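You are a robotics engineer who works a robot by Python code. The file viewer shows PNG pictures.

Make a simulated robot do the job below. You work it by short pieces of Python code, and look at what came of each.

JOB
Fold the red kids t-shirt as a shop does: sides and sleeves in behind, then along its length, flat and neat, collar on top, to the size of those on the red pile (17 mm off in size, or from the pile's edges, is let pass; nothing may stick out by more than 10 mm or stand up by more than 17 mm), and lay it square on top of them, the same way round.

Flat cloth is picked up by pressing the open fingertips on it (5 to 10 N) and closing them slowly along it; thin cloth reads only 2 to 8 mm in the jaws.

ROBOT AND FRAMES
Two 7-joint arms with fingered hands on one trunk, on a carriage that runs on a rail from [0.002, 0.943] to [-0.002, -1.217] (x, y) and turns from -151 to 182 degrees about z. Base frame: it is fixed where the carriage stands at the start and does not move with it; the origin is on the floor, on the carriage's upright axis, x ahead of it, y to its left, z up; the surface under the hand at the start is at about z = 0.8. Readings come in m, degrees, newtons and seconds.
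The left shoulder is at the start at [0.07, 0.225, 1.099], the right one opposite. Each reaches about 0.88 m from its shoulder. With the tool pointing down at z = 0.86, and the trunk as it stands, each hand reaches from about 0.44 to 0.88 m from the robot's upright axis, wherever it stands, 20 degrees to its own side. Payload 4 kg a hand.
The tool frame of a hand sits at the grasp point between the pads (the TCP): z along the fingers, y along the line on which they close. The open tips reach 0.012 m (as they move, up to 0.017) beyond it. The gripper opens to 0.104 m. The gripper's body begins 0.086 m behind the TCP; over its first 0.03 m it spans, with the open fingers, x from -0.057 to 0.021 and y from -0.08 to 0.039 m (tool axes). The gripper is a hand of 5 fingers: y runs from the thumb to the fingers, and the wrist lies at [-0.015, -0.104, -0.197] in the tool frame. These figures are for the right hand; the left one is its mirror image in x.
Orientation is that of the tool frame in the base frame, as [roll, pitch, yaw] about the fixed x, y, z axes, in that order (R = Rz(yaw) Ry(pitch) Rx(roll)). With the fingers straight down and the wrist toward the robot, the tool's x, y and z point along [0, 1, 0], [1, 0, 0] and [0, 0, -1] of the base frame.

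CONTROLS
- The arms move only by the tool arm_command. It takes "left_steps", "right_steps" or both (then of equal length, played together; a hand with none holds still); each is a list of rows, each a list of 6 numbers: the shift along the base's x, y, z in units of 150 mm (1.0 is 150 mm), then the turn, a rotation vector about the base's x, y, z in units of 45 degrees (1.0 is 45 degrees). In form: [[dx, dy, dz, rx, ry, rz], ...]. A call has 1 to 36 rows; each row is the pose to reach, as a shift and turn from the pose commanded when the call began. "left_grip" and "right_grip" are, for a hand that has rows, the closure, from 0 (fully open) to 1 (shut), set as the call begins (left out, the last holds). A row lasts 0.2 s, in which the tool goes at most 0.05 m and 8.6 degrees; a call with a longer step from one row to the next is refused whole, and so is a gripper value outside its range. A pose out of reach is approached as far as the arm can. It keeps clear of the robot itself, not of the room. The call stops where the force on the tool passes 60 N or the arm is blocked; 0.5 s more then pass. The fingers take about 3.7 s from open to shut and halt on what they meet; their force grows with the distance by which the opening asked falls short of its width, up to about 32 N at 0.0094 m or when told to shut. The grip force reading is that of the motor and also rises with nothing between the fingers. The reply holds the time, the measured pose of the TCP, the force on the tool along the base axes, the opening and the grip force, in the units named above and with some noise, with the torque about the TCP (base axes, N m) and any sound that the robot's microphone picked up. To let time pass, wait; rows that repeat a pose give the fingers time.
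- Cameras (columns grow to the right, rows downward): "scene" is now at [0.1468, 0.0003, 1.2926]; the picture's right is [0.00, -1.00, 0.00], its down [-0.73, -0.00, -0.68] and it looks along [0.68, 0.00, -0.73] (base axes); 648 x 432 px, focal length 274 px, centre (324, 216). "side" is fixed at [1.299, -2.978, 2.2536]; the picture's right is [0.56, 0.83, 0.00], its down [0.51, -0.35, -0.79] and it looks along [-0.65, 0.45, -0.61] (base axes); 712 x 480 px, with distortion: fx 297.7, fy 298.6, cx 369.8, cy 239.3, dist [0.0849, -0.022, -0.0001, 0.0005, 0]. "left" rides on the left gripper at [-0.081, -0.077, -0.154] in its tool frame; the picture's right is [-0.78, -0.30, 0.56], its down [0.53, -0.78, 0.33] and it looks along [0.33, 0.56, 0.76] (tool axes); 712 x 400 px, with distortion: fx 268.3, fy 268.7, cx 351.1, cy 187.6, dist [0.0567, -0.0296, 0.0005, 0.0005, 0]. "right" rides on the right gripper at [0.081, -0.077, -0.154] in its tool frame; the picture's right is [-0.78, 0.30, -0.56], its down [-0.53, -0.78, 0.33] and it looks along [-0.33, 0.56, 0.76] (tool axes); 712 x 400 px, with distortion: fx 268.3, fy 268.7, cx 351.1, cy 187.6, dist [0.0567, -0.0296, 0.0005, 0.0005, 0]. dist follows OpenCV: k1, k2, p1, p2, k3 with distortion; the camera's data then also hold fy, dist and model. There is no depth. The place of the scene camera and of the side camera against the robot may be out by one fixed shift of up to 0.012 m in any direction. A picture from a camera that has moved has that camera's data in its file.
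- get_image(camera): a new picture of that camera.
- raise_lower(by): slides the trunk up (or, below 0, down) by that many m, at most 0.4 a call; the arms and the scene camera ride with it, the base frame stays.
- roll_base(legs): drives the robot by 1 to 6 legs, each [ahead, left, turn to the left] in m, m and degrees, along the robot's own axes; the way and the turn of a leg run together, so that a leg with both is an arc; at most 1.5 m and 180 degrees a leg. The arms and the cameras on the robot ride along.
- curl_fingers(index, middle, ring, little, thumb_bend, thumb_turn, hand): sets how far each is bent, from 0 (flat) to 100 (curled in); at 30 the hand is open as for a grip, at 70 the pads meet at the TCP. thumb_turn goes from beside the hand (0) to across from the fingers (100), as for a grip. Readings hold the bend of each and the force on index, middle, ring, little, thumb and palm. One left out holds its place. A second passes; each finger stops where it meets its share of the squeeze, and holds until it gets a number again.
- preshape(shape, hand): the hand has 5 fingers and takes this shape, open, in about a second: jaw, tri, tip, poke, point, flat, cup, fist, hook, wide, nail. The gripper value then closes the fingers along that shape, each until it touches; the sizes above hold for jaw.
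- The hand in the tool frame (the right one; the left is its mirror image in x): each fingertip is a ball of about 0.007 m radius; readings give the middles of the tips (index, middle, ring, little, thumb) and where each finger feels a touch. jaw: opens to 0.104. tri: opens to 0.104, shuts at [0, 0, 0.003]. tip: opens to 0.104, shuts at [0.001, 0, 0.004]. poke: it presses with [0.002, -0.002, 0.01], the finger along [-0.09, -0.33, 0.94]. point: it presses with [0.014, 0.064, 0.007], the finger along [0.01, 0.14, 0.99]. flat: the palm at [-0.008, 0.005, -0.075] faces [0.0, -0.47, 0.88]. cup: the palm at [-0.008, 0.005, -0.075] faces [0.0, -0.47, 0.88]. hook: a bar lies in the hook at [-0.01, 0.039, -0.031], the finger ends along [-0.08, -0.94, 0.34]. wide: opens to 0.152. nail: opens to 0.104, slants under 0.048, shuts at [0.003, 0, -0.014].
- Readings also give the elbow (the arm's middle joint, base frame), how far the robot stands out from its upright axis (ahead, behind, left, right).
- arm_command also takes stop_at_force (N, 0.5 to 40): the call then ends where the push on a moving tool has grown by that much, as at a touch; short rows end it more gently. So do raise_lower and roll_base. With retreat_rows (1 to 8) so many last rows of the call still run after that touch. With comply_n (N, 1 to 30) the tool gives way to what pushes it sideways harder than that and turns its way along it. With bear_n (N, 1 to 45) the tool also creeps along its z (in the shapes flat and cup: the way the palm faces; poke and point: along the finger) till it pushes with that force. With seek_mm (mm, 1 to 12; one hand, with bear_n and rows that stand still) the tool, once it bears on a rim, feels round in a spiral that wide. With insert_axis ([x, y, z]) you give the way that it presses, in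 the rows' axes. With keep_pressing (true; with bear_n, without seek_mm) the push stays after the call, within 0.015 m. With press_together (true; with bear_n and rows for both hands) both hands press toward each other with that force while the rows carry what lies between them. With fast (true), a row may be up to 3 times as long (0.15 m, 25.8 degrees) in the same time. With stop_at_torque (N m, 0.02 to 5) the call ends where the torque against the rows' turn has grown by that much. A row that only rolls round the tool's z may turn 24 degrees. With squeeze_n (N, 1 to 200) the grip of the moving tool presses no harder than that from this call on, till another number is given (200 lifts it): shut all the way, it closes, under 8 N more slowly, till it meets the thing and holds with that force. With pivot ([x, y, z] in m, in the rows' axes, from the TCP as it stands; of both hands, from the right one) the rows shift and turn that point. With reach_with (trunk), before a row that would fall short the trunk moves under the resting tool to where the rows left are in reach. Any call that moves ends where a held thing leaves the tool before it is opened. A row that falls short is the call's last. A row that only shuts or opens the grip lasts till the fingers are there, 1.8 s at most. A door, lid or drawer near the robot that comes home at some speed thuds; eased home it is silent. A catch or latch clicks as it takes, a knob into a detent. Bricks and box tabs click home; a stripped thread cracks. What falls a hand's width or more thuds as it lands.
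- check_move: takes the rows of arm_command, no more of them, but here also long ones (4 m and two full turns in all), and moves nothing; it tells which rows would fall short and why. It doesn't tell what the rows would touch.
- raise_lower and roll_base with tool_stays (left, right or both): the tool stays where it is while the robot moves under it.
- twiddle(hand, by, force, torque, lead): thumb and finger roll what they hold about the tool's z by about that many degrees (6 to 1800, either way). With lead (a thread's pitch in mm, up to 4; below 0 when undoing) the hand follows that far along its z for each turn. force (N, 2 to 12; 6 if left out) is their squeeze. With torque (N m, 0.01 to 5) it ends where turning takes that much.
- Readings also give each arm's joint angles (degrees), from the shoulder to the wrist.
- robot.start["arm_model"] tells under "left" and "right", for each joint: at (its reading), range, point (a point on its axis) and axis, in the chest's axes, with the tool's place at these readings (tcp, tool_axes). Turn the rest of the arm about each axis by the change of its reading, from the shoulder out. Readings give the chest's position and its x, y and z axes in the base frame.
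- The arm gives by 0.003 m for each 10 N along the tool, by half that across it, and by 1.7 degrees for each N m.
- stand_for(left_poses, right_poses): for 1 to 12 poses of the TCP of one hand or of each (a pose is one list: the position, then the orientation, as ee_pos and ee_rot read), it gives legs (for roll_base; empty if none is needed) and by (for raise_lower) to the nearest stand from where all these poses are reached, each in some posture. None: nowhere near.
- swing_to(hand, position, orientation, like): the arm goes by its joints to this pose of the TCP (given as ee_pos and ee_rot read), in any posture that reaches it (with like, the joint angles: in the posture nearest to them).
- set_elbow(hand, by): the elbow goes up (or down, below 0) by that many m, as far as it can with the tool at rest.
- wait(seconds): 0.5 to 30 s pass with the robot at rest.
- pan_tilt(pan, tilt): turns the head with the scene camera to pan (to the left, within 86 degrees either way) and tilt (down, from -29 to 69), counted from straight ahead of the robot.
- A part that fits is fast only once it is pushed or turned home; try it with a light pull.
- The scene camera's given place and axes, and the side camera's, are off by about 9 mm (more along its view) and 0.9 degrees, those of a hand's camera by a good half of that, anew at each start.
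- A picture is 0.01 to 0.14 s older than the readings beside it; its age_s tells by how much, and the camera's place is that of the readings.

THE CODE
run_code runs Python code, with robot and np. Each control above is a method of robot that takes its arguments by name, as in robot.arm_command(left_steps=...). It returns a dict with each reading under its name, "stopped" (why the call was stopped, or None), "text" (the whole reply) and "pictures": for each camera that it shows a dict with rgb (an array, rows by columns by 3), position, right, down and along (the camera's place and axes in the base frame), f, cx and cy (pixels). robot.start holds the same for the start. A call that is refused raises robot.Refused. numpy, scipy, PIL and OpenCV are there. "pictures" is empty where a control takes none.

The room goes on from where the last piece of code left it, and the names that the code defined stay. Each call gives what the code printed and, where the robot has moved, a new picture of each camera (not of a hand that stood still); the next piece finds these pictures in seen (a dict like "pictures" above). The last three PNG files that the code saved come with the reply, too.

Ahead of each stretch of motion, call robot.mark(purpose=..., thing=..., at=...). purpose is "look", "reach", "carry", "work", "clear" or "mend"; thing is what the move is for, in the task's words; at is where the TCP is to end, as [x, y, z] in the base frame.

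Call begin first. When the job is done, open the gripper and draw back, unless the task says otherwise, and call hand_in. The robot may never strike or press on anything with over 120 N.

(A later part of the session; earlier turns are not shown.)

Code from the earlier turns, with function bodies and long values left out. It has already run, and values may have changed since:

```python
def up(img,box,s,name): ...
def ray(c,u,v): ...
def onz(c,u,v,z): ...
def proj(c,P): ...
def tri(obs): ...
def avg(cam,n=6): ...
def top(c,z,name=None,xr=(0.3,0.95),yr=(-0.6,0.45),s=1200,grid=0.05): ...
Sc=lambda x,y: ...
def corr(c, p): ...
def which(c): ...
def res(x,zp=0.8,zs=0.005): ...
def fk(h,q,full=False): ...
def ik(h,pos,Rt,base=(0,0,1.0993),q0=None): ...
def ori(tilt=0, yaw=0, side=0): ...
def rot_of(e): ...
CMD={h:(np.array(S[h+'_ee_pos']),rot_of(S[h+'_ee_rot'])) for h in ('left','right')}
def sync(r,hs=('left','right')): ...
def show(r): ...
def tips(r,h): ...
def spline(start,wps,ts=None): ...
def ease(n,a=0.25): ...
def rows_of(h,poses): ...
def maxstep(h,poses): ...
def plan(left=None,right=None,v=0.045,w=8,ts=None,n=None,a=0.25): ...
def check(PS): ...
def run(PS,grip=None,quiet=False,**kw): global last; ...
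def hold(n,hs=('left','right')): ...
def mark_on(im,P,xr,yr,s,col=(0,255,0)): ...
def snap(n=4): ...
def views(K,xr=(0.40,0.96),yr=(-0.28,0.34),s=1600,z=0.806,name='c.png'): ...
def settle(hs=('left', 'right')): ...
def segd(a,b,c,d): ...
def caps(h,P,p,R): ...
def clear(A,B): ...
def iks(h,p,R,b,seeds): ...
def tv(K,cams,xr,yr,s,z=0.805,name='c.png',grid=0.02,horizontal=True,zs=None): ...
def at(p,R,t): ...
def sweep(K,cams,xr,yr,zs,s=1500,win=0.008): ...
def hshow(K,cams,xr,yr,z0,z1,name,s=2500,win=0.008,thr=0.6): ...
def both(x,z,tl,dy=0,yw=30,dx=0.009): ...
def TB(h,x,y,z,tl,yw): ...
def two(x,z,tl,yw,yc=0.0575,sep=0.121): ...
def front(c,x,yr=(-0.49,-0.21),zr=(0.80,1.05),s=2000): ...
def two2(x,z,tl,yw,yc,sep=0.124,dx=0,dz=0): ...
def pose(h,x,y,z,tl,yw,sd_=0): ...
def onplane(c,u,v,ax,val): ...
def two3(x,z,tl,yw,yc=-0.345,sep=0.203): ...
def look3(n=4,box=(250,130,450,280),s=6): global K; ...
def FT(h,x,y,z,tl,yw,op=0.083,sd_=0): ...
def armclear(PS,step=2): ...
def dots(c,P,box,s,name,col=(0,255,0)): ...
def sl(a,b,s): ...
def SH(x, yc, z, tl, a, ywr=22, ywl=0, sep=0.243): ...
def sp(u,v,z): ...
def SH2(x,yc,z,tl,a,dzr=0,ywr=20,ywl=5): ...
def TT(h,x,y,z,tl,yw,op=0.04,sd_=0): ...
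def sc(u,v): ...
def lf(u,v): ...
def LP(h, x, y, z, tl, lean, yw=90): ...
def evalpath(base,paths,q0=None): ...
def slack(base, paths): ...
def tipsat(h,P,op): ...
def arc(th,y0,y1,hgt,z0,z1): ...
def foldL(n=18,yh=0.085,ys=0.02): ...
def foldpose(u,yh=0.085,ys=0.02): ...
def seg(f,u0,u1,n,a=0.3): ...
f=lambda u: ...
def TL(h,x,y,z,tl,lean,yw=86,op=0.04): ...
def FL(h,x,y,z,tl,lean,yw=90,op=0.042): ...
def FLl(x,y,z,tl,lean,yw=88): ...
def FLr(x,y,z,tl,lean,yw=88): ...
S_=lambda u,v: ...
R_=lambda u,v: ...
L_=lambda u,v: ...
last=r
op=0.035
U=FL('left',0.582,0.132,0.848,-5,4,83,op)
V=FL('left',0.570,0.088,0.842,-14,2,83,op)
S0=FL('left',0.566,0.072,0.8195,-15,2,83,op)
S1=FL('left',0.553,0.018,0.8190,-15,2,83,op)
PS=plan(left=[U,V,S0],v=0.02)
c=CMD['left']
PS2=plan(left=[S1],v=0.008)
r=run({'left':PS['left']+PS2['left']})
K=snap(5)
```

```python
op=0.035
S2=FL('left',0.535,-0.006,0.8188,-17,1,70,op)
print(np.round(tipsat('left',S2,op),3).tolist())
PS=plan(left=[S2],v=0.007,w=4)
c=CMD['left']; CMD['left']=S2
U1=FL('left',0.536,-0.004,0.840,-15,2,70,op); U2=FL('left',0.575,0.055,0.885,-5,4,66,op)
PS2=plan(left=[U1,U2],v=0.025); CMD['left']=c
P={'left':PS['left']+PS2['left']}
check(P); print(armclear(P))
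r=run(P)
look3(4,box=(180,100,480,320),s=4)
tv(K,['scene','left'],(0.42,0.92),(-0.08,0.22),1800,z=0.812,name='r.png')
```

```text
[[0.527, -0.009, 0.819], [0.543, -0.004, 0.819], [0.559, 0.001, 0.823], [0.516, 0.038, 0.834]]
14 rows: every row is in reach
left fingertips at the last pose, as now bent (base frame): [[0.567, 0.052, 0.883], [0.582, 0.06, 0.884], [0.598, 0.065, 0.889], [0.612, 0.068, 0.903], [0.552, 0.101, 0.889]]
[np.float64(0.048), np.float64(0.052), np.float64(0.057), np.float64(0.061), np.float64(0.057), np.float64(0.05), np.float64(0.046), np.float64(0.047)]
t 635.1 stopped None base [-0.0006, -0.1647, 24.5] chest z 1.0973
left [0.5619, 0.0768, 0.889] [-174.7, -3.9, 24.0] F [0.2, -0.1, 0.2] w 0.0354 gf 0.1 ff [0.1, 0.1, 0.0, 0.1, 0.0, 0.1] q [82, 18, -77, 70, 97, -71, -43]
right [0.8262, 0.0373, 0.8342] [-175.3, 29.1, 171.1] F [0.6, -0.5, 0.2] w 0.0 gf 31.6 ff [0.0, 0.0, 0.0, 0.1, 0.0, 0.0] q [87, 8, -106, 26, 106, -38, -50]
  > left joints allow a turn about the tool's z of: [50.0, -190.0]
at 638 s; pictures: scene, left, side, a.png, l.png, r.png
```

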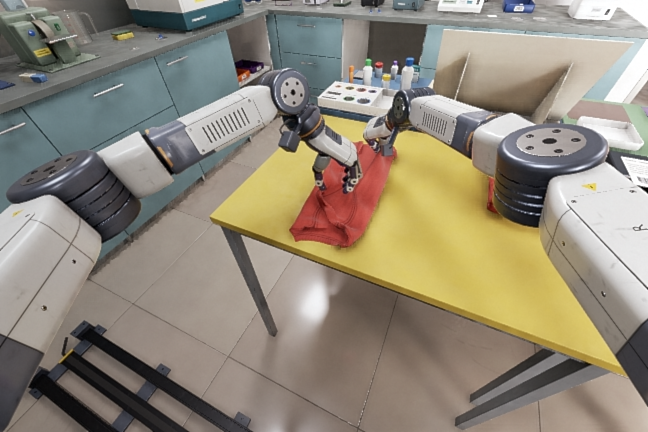

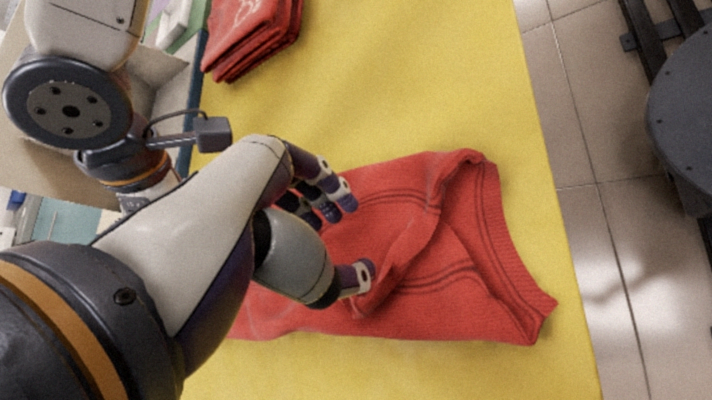

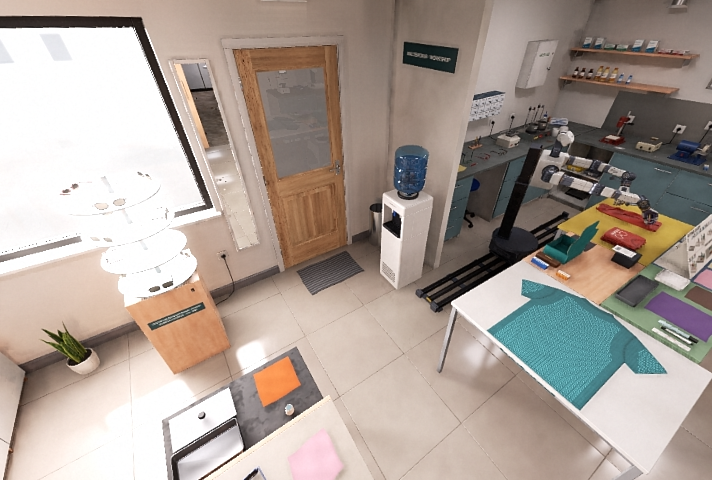

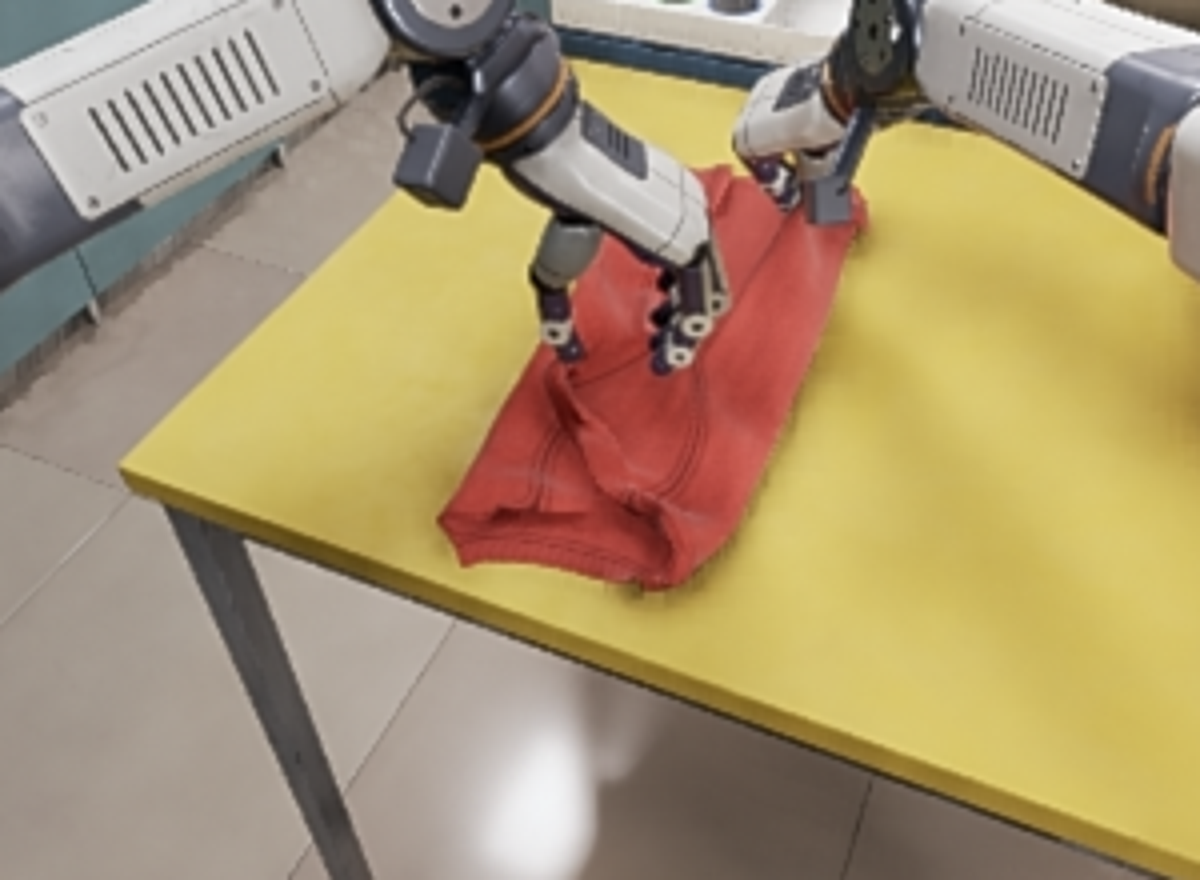

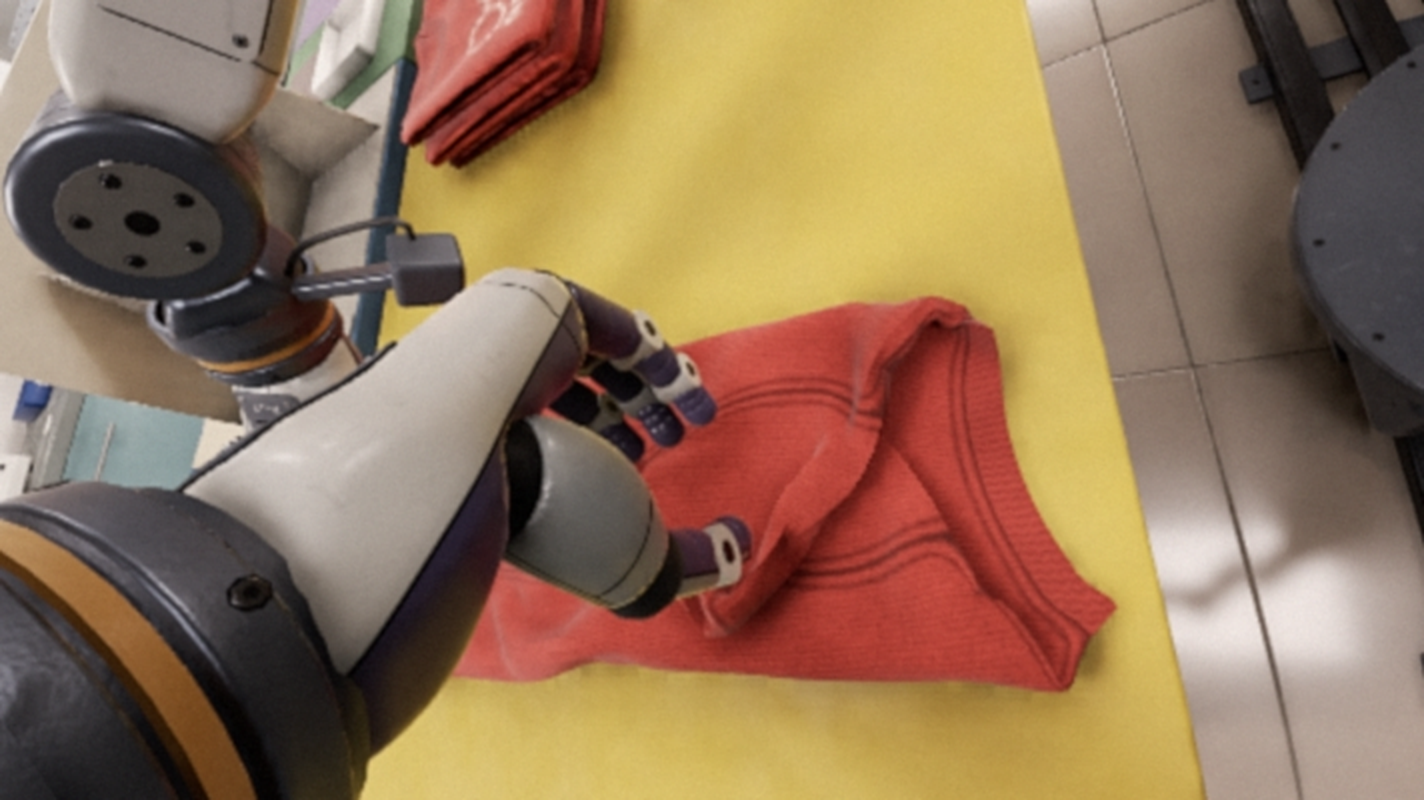

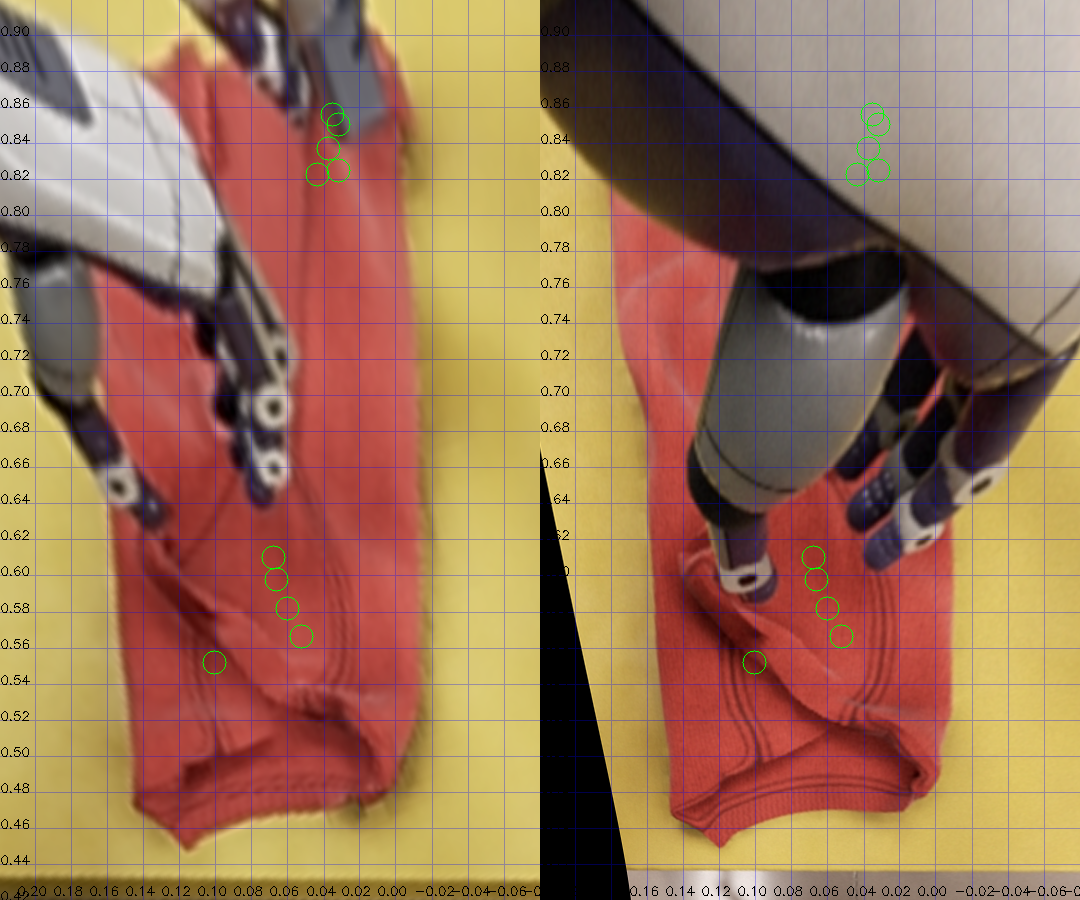

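```python
up(K['left']['rgb'],(320,130,580,360),5,'l.png')
up(K['scene']['rgb'],(285,170,385,255),12,'a.png')
Z,Q=hshow(K,['left','scene'],(0.44,0.70),(-0.04,0.18),0.80,0.845,'c.png',s=3000,win=0.010,thr=0.5)
```

```text
at 638 s; pictures: l.png, a.png, c.png
```

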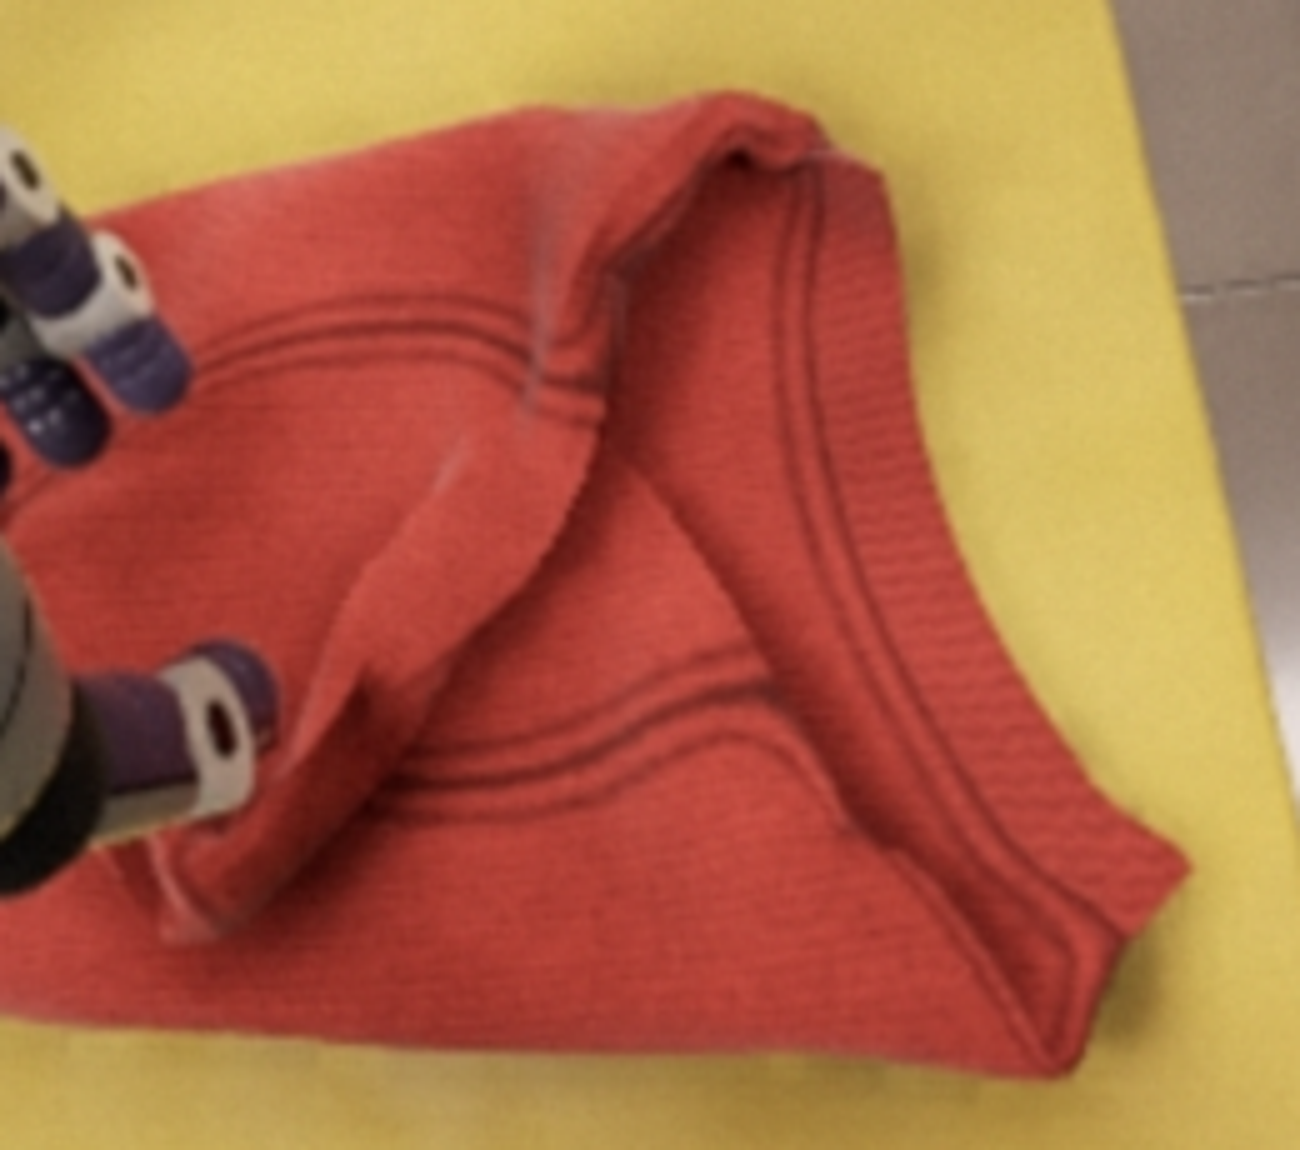

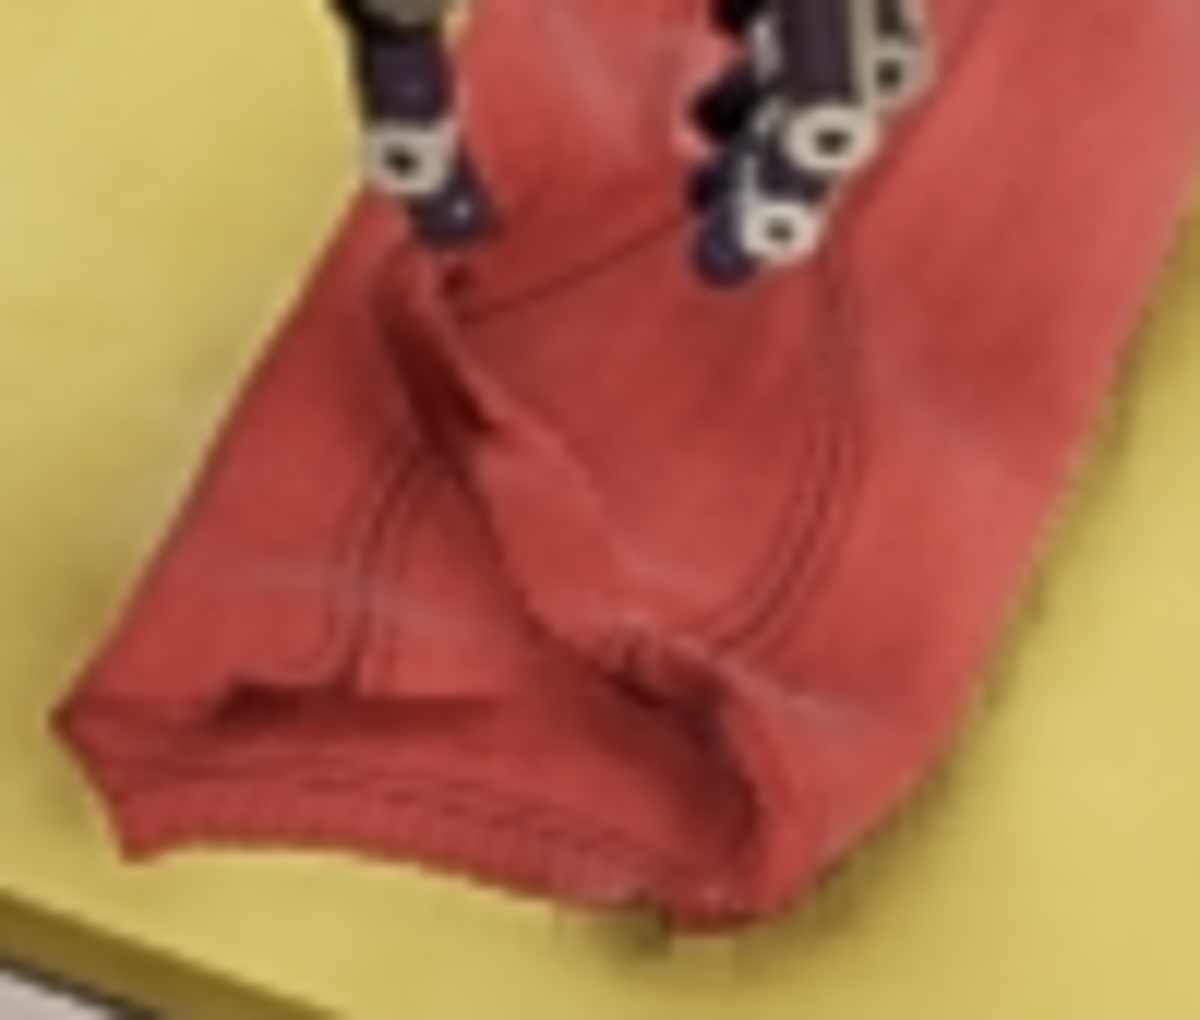

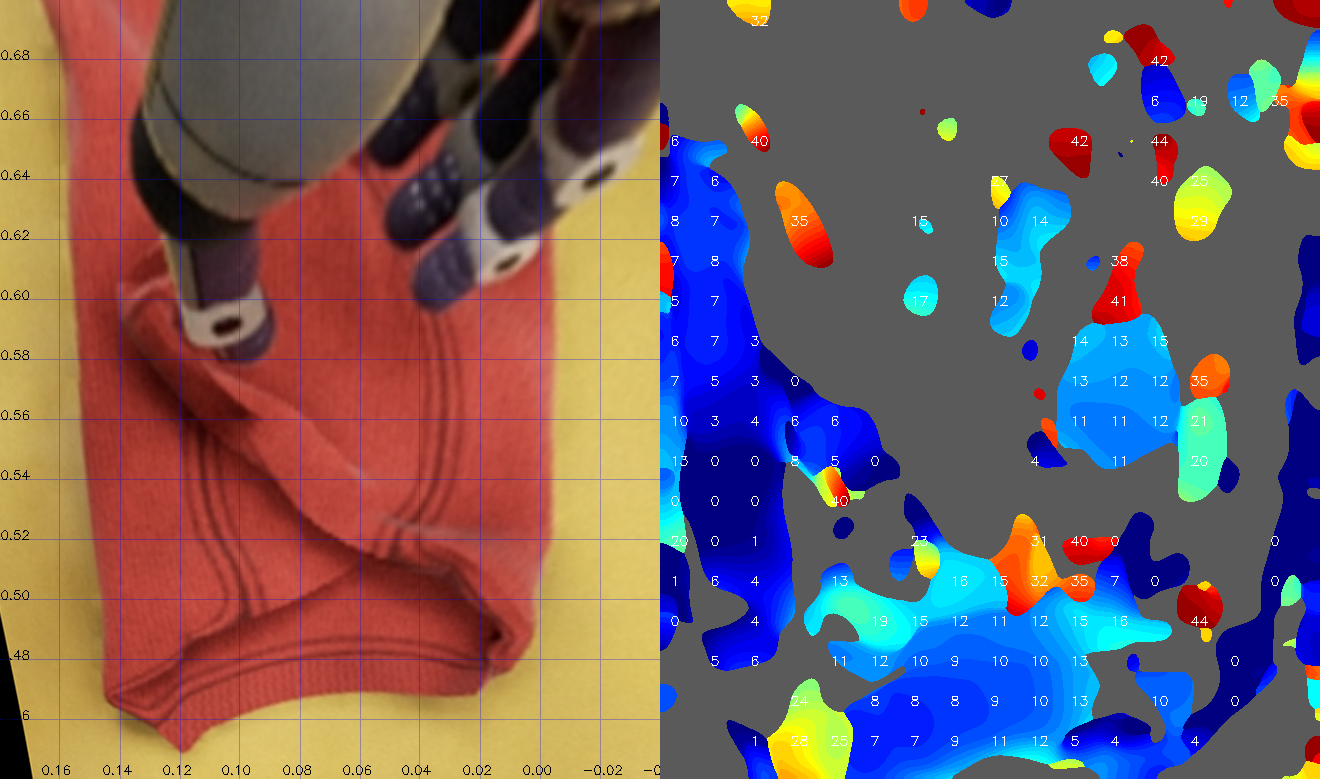

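```python
op=0.035
A=FL('left',0.600,0.082,0.850,-16,0,52,op)
S0=FL('left',0.597,0.090,0.826,-18,0,50,op)
S1=FL('left',0.575,0.112,0.823,-18,0,50,op)
S2=FL('left',0.553,0.128,0.822,-18,0,50,op)
U=FL('left',0.545,0.135,0.845,-14,0,50,op)
U2=FL('left',0.60,0.135,0.90,0,0,50,op)
for P in (S0,S1,S2): print(np.round(tipsat('left',P,op),3).tolist())
def chain(h,*segs):
    c=CMD[h]; out=[]
    for wps,kw in segs:
        p=plan(**{h:wps},**kw)[h]; out+=p; CMD[h]=p[-1]
    CMD[h]=c
    return {h:out}
P=chain('left',([A,S0],dict(v=0.022)),([S1,S2],dict(v=0.011)),([U,U2],dict(v=0.03)))
check(P); print(armclear(P))
robot.mark(purpose='work',thing='right sleeve of the red t-shirt: brush its curled edge flat',at=list(S2[0]))
r=run(P)
look3(4,box=(180,100,480,320),s=4)
tv(K,['scene','left'],(0.42,0.92),(-0.08,0.22),1800,z=0.812,name='r.png')
```

```text
[[0.591, 0.084, 0.826], [0.604, 0.095, 0.826], [0.618, 0.105, 0.83], [0.564, 0.125, 0.843]]
[[0.569, 0.106, 0.823], [0.582, 0.117, 0.823], [0.596, 0.127, 0.827], [0.542, 0.147, 0.84]]
[[0.547, 0.122, 0.822], [0.56, 0.133, 0.822], [0.574, 0.143, 0.826], [0.52, 0.163, 0.839]]
17 rows: every row is in reach
left fingertips at the last pose, as now bent (base frame): [[0.594, 0.13, 0.898], [0.606, 0.142, 0.898], [0.62, 0.152, 0.902], [0.632, 0.159, 0.915], [0.565, 0.173, 0.9]]
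[np.float64(0.041), np.float64(0.035), np.float64(0.049), np.float64(0.063), np.float64(0.082), np.float64(0.101), np.float64(0.113), np.float64(0.116), np.float64(0.102), np.float64(0.102)]
t 646.0 stopped None base [-0.0006, -0.1647, 24.5] chest z 1.0968
left [0.582, 0.1527, 0.902] [-179.5, 0.0, 39.9] F [0.1, -0.3, 0.1] w 0.0354 gf 0.1 ff [0.0, 0.1, 0.0, 0.1, 0.0, 0.1] q [83, 22, -75, 63, 100, -68, -38]
right [0.8262, 0.0376, 0.8338] [-175.3, 29.1, 171.1] F [0.5, -0.5, 0.1] w 0.0 gf 32.0 ff [0.0, 0.0, 0.0, 0.0, 0.1, 0.1] q [87, 8, -106, 26, 106, -38, -50]
  > left joints allow a turn about the tool's z of: [40.0, -170.0]
at 648 s; pictures: scene, left, side, a.png, l.png, r.png
```

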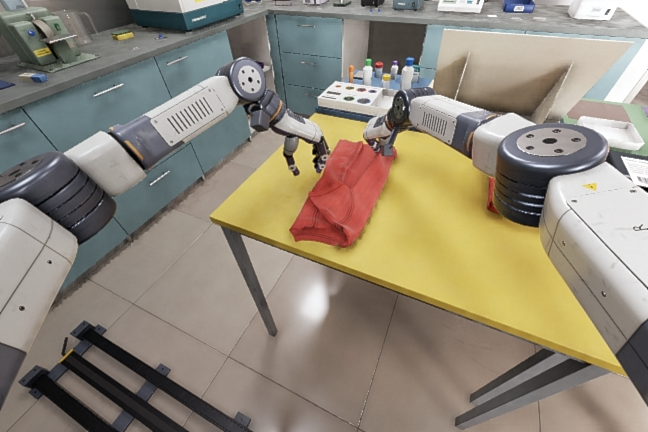

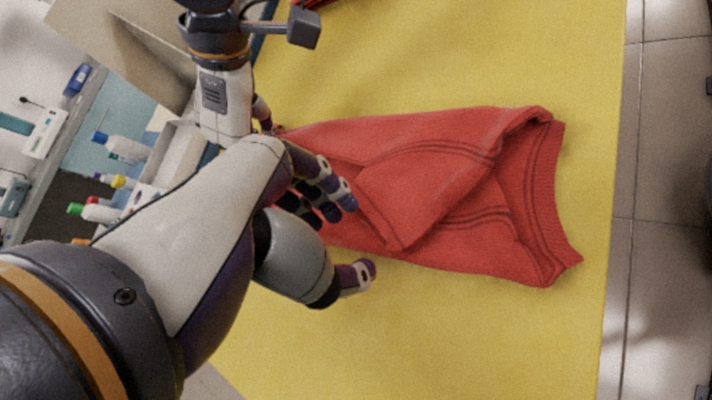

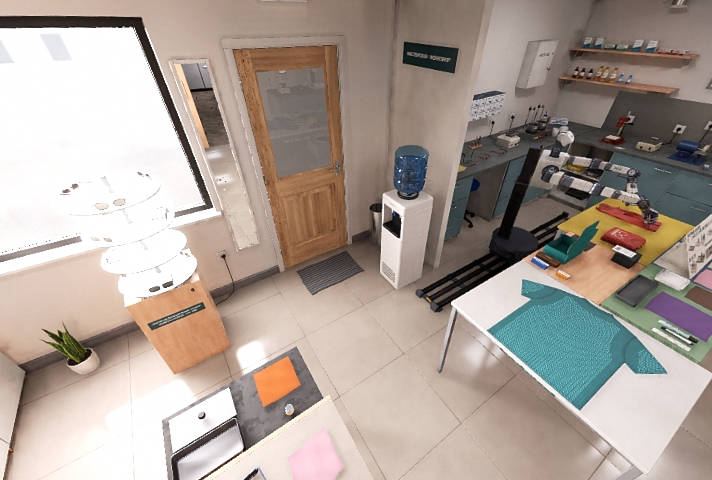

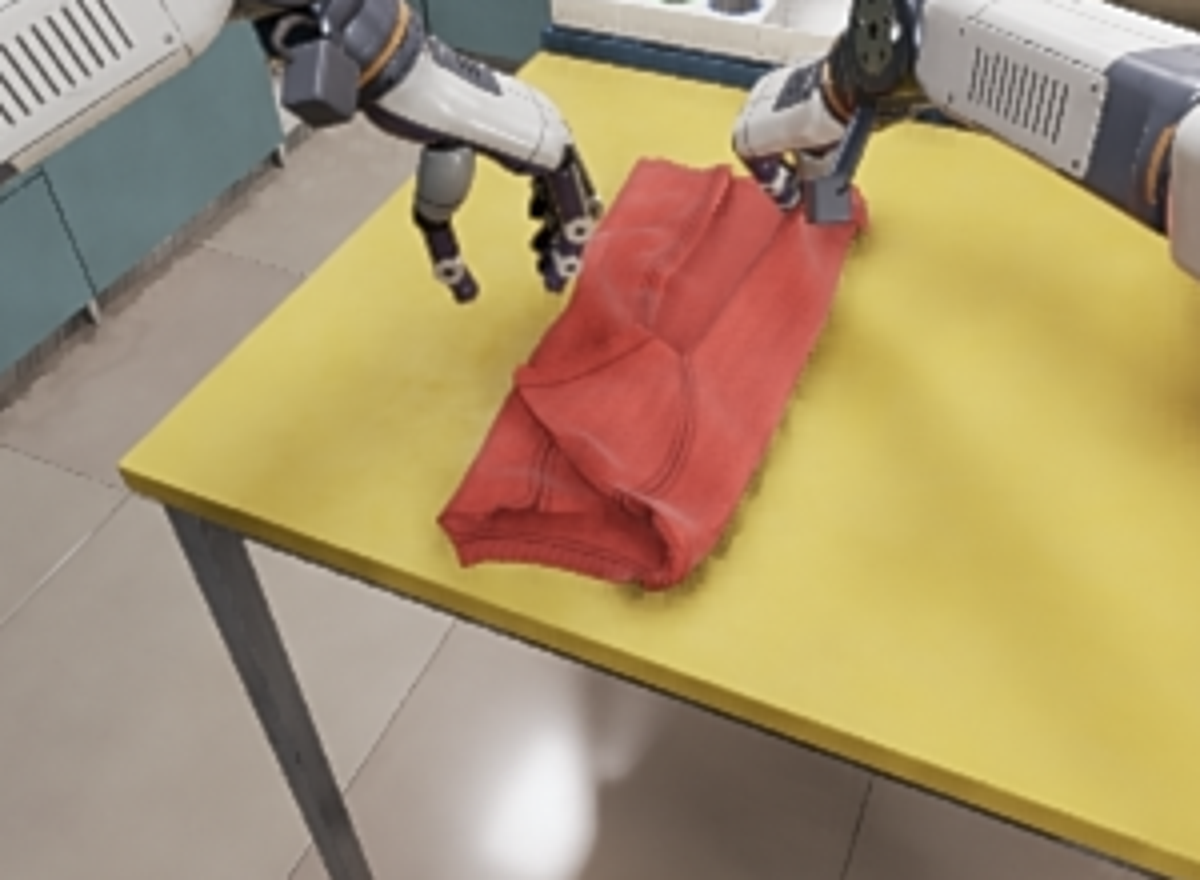

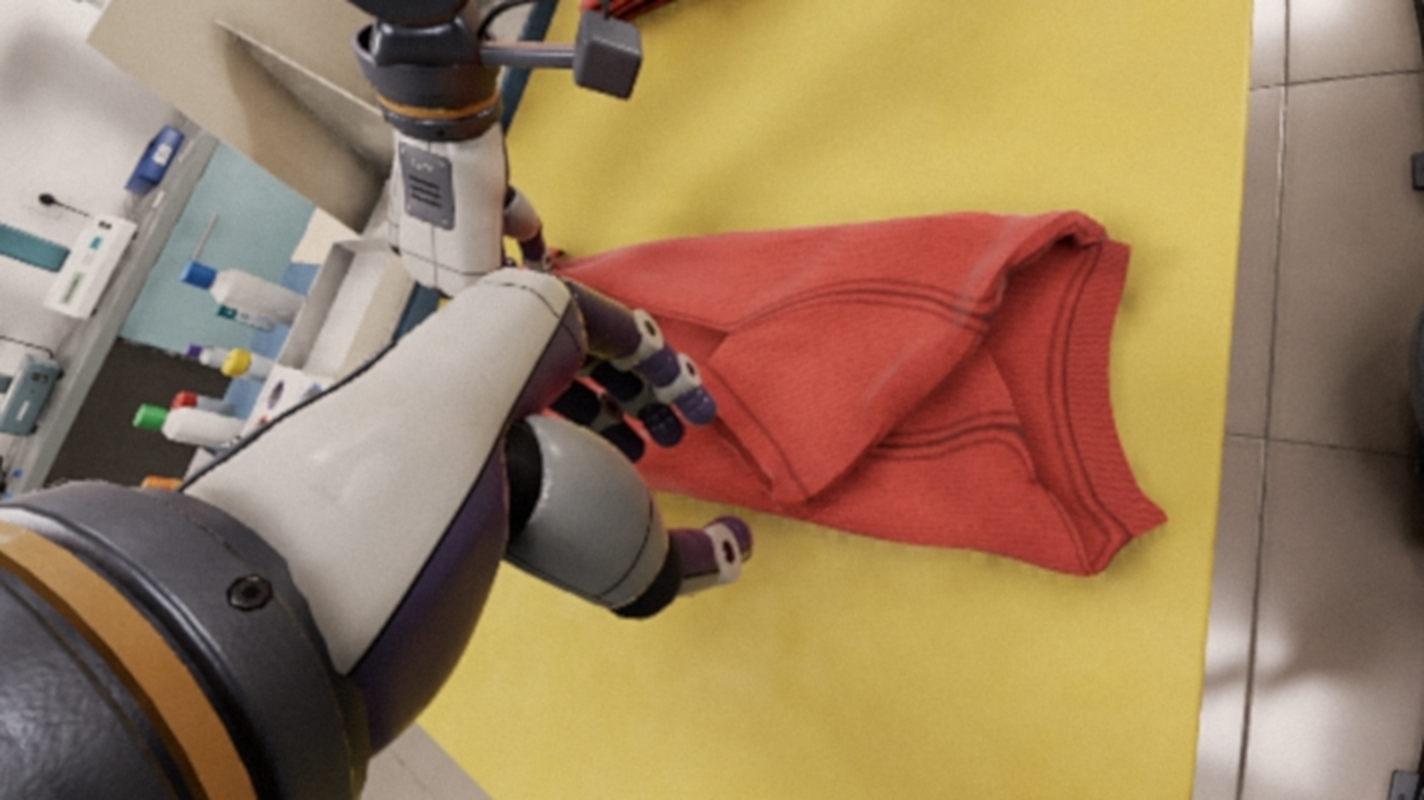

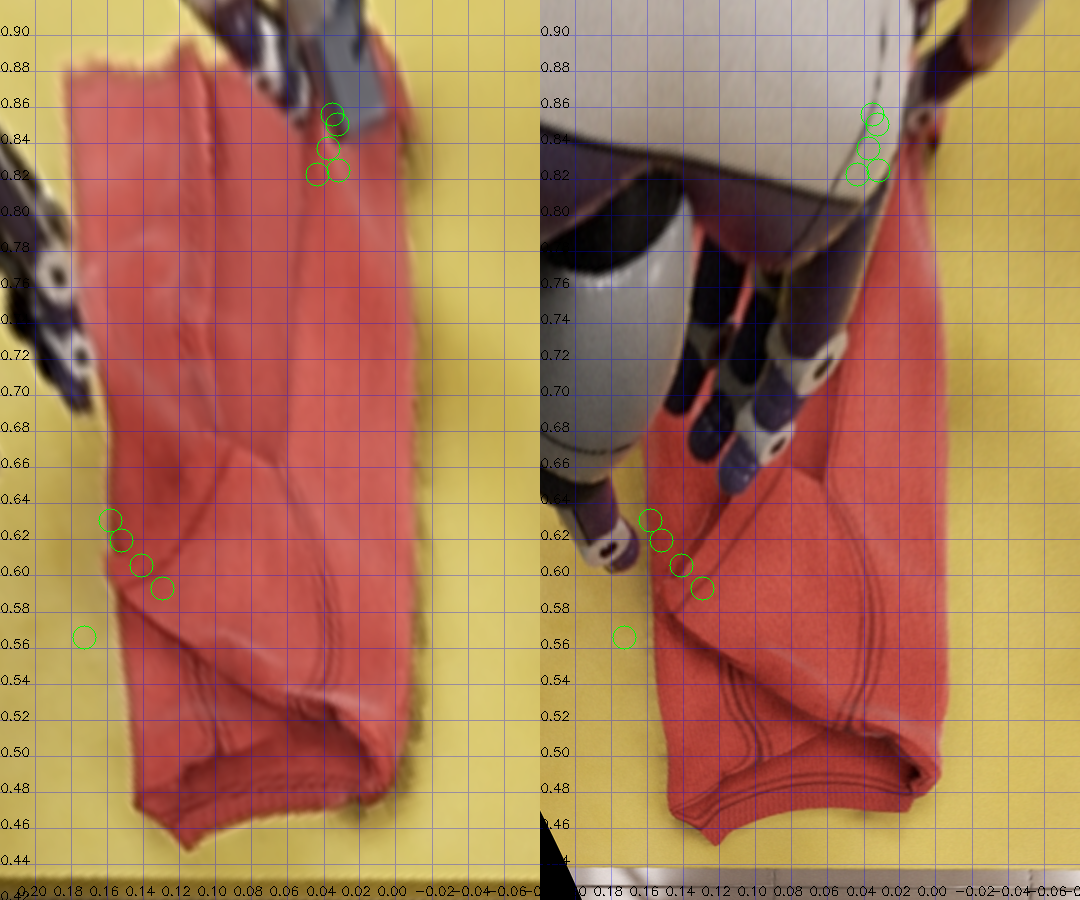

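```python
c=K['right']
for nm,(u,v) in dict(eartip=(270+322/6,150+900/6),hemfold=(270+592/6,150+803/6),earroot=(270+540/6,150+705/6)).items():
    print(nm,[np.round(onz(c,u,v,z),3).tolist() for z in (0.81,0.82,0.83)])
up(K['scene']['rgb'],(350,125,420,175),16,'a.png')
```

```text
eartip [[0.849, -0.006, 0.81], [0.835, -0.005, 0.82], [0.82, -0.005, 0.83]]
hemfold [[0.915, 0.019, 0.81], [0.895, 0.017, 0.82], [0.875, 0.015, 0.83]]
earroot [[0.89, 0.028, 0.81], [0.873, 0.026, 0.82], [0.855, 0.023, 0.83]]
at 648 s; pictures: a.png
```

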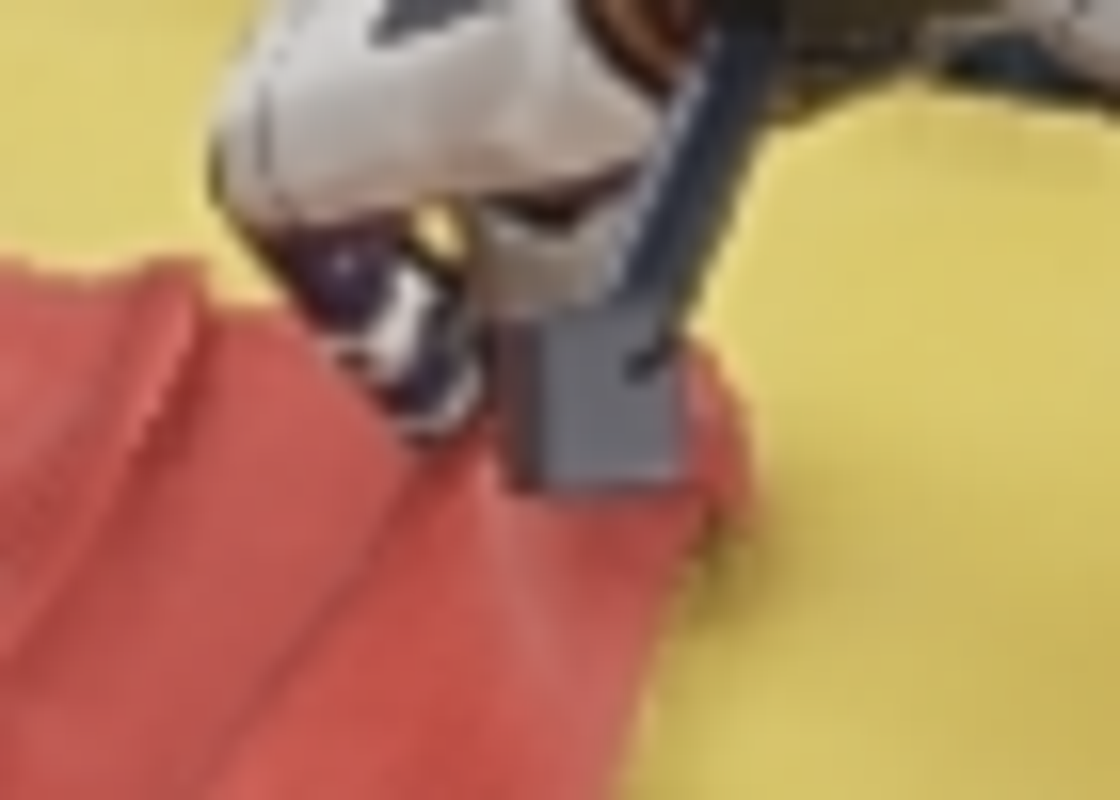

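```python
Rp=[CMD['right'],LP('right',0.829,0.064,0.830,-5,27,81),
    TL('right',0.835,0.035,0.824,8,27,75,0.045),TL('right',0.875,0.062,0.823,10,30,70,0.045),TL('right',0.885,0.080,0.824,10,32,70,0.045)]
for by,hd in [(0.03,24.5),(0.03,30),(0.06,24.5),(0.03,18),(0.03,12),(0.0,24.5)]:
    q0={h:np.array(last[h+'_joint angles'],float) for h in ('left','right')}
    # walk the base there
    for s in np.linspace(0,1,6):
        b=(-0.1647+(by+0.1647)*s,24.5+(hd-24.5)*s,1.097)
        for h in q0: q0[h],e,_=ik(h,*CMD[h],b,q0[h])
    e,cl,Q=evalpath((by,hd,1.097),{'left':[CMD['left']]*len(Rp),'right':Rp},q0)
    print(by,hd,round(e,2),round(cl,3),Q[0][0].tolist(),[q[1].tolist() for q in (Q[0],Q[-1])])
```

```text
0.03 24.5 0.0 0.083 [84.0, 8.0, -80.0, 72.0, 89.0, -60.0, -12.0] [[93.0, 42.0, -111.0, 62.0, 102.0, -32.0, -47.0], [82.0, 28.0, -96.0, 36.0, 114.0, -26.0, -65.0]]
0.03 30 0.0 0.083 [85.0, -1.0, -80.0, 65.0, 91.0, -61.0, -17.0] [[96.0, 51.0, -115.0, 69.0, 99.0, -31.0, -43.0], [84.0, 39.0, -102.0, 47.0, 111.0, -22.0, -57.0]]
0.06 24.5 0.0 0.083 [85.0, 4.0, -81.0, 72.0, 88.0, -60.0, -9.0] [[93.0, 46.0, -111.0, 64.0, 103.0, -32.0, -50.0], [82.0, 32.0, -96.0, 40.0, 115.0, -25.0, -67.0]]
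0.03 18 2.33 0.083 [84.0, 18.0, -80.0, 80.0, 87.0, -60.0, -7.0] [[90.0, 30.0, -107.0, 53.0, 105.0, -35.0, -53.0], [80.0, 6.0, -88.0, 7.0, 125.0, -34.0, -88.0]]
0.03 12 23.35 0.083 [83.0, 27.0, -79.0, 87.0, 85.0, -60.0, -3.0] [[87.0, 18.0, -103.0, 41.0, 109.0, -38.0, -61.0], [80.0, -1.0, -85.0, 7.0, 120.0, -32.0, -87.0]]
0.0 24.5 0.0 0.083 [84.0, 11.0, -80.0, 72.0, 91.0, -61.0, -16.0] [[93.0, 38.0, -112.0, 60.0, 101.0, -32.0, -44.0], [82.0, 22.0, -95.0, 30.0, 114.0, -26.0, -66.0]]
at 648 s; pictures: none, as the robot has not moved
```

```python
a=np.radians(24.5); dy=0.03+0.1647
robot.mark(purpose='work',thing='right side of the red t-shirt at the hem',at=[0.829,0.064,0.830])
r=robot.roll_base(legs=[[dy*np.sin(a),dy*np.cos(a),0]],tool_stays='both'); last=r; show(r); sync(r)
PS=plan(right=[LP('right',0.829,0.064,0.831,-5,27,81)],v=0.008)
r=run(PS)
look3(4,box=(280,100,580,320),s=4)
tv(K,['scene','right'],(0.42,0.92),(-0.08,0.22),1800,z=0.812,name='l.png')
```

```text
t 652.5 stopped None base [0.0029, 0.0253, 24.3] chest z 1.0976
left [0.5815, 0.1518, 0.9027] [-179.5, -0.1, 40.0] F [0.2, -0.2, 0.4] w 0.0354 gf 0.1 ff [0.0, 0.0, 0.1, 0.0, 0.0, 0.1] q [84, 8, -80, 72, 89, -61, -12]
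right [0.8259, 0.0361, 0.8349] [-175.0, 28.8, 170.8] F [0.5, -0.5, 0.2] w 0.0 gf 32.6 ff [0.0, 0.0, 0.0, 0.0, 0.0, 0.1] q [94, 41, -114, 62, 104, -31, -47]
t 654.1 stopped None base [0.0029, 0.0253, 24.3] chest z 1.0976
left [0.5821, 0.1519, 0.9025] [-179.5, -0.1, 40.0] F [0.3, -0.1, 0.1] w 0.0354 gf 0.2 ff [0.1, 0.0, 0.0, 0.0, 0.0, 0.1] q [84, 8, -80, 72, 89, -61, -12]
right [0.8297, 0.0643, 0.8305] [-175.2, 27.1, 170.7] F [0.6, -0.9, 0.2] w 0.0 gf 31.6 ff [0.0, 0.0, 0.1, 0.0, 0.0, 0.1] q [92, 37, -111, 56, 106, -34, -49]
  > right joints allow a turn about the tool's z of: [10.0, -30.0]
at 657 s; pictures: scene, right, side, a.png, r.png, l.png
```

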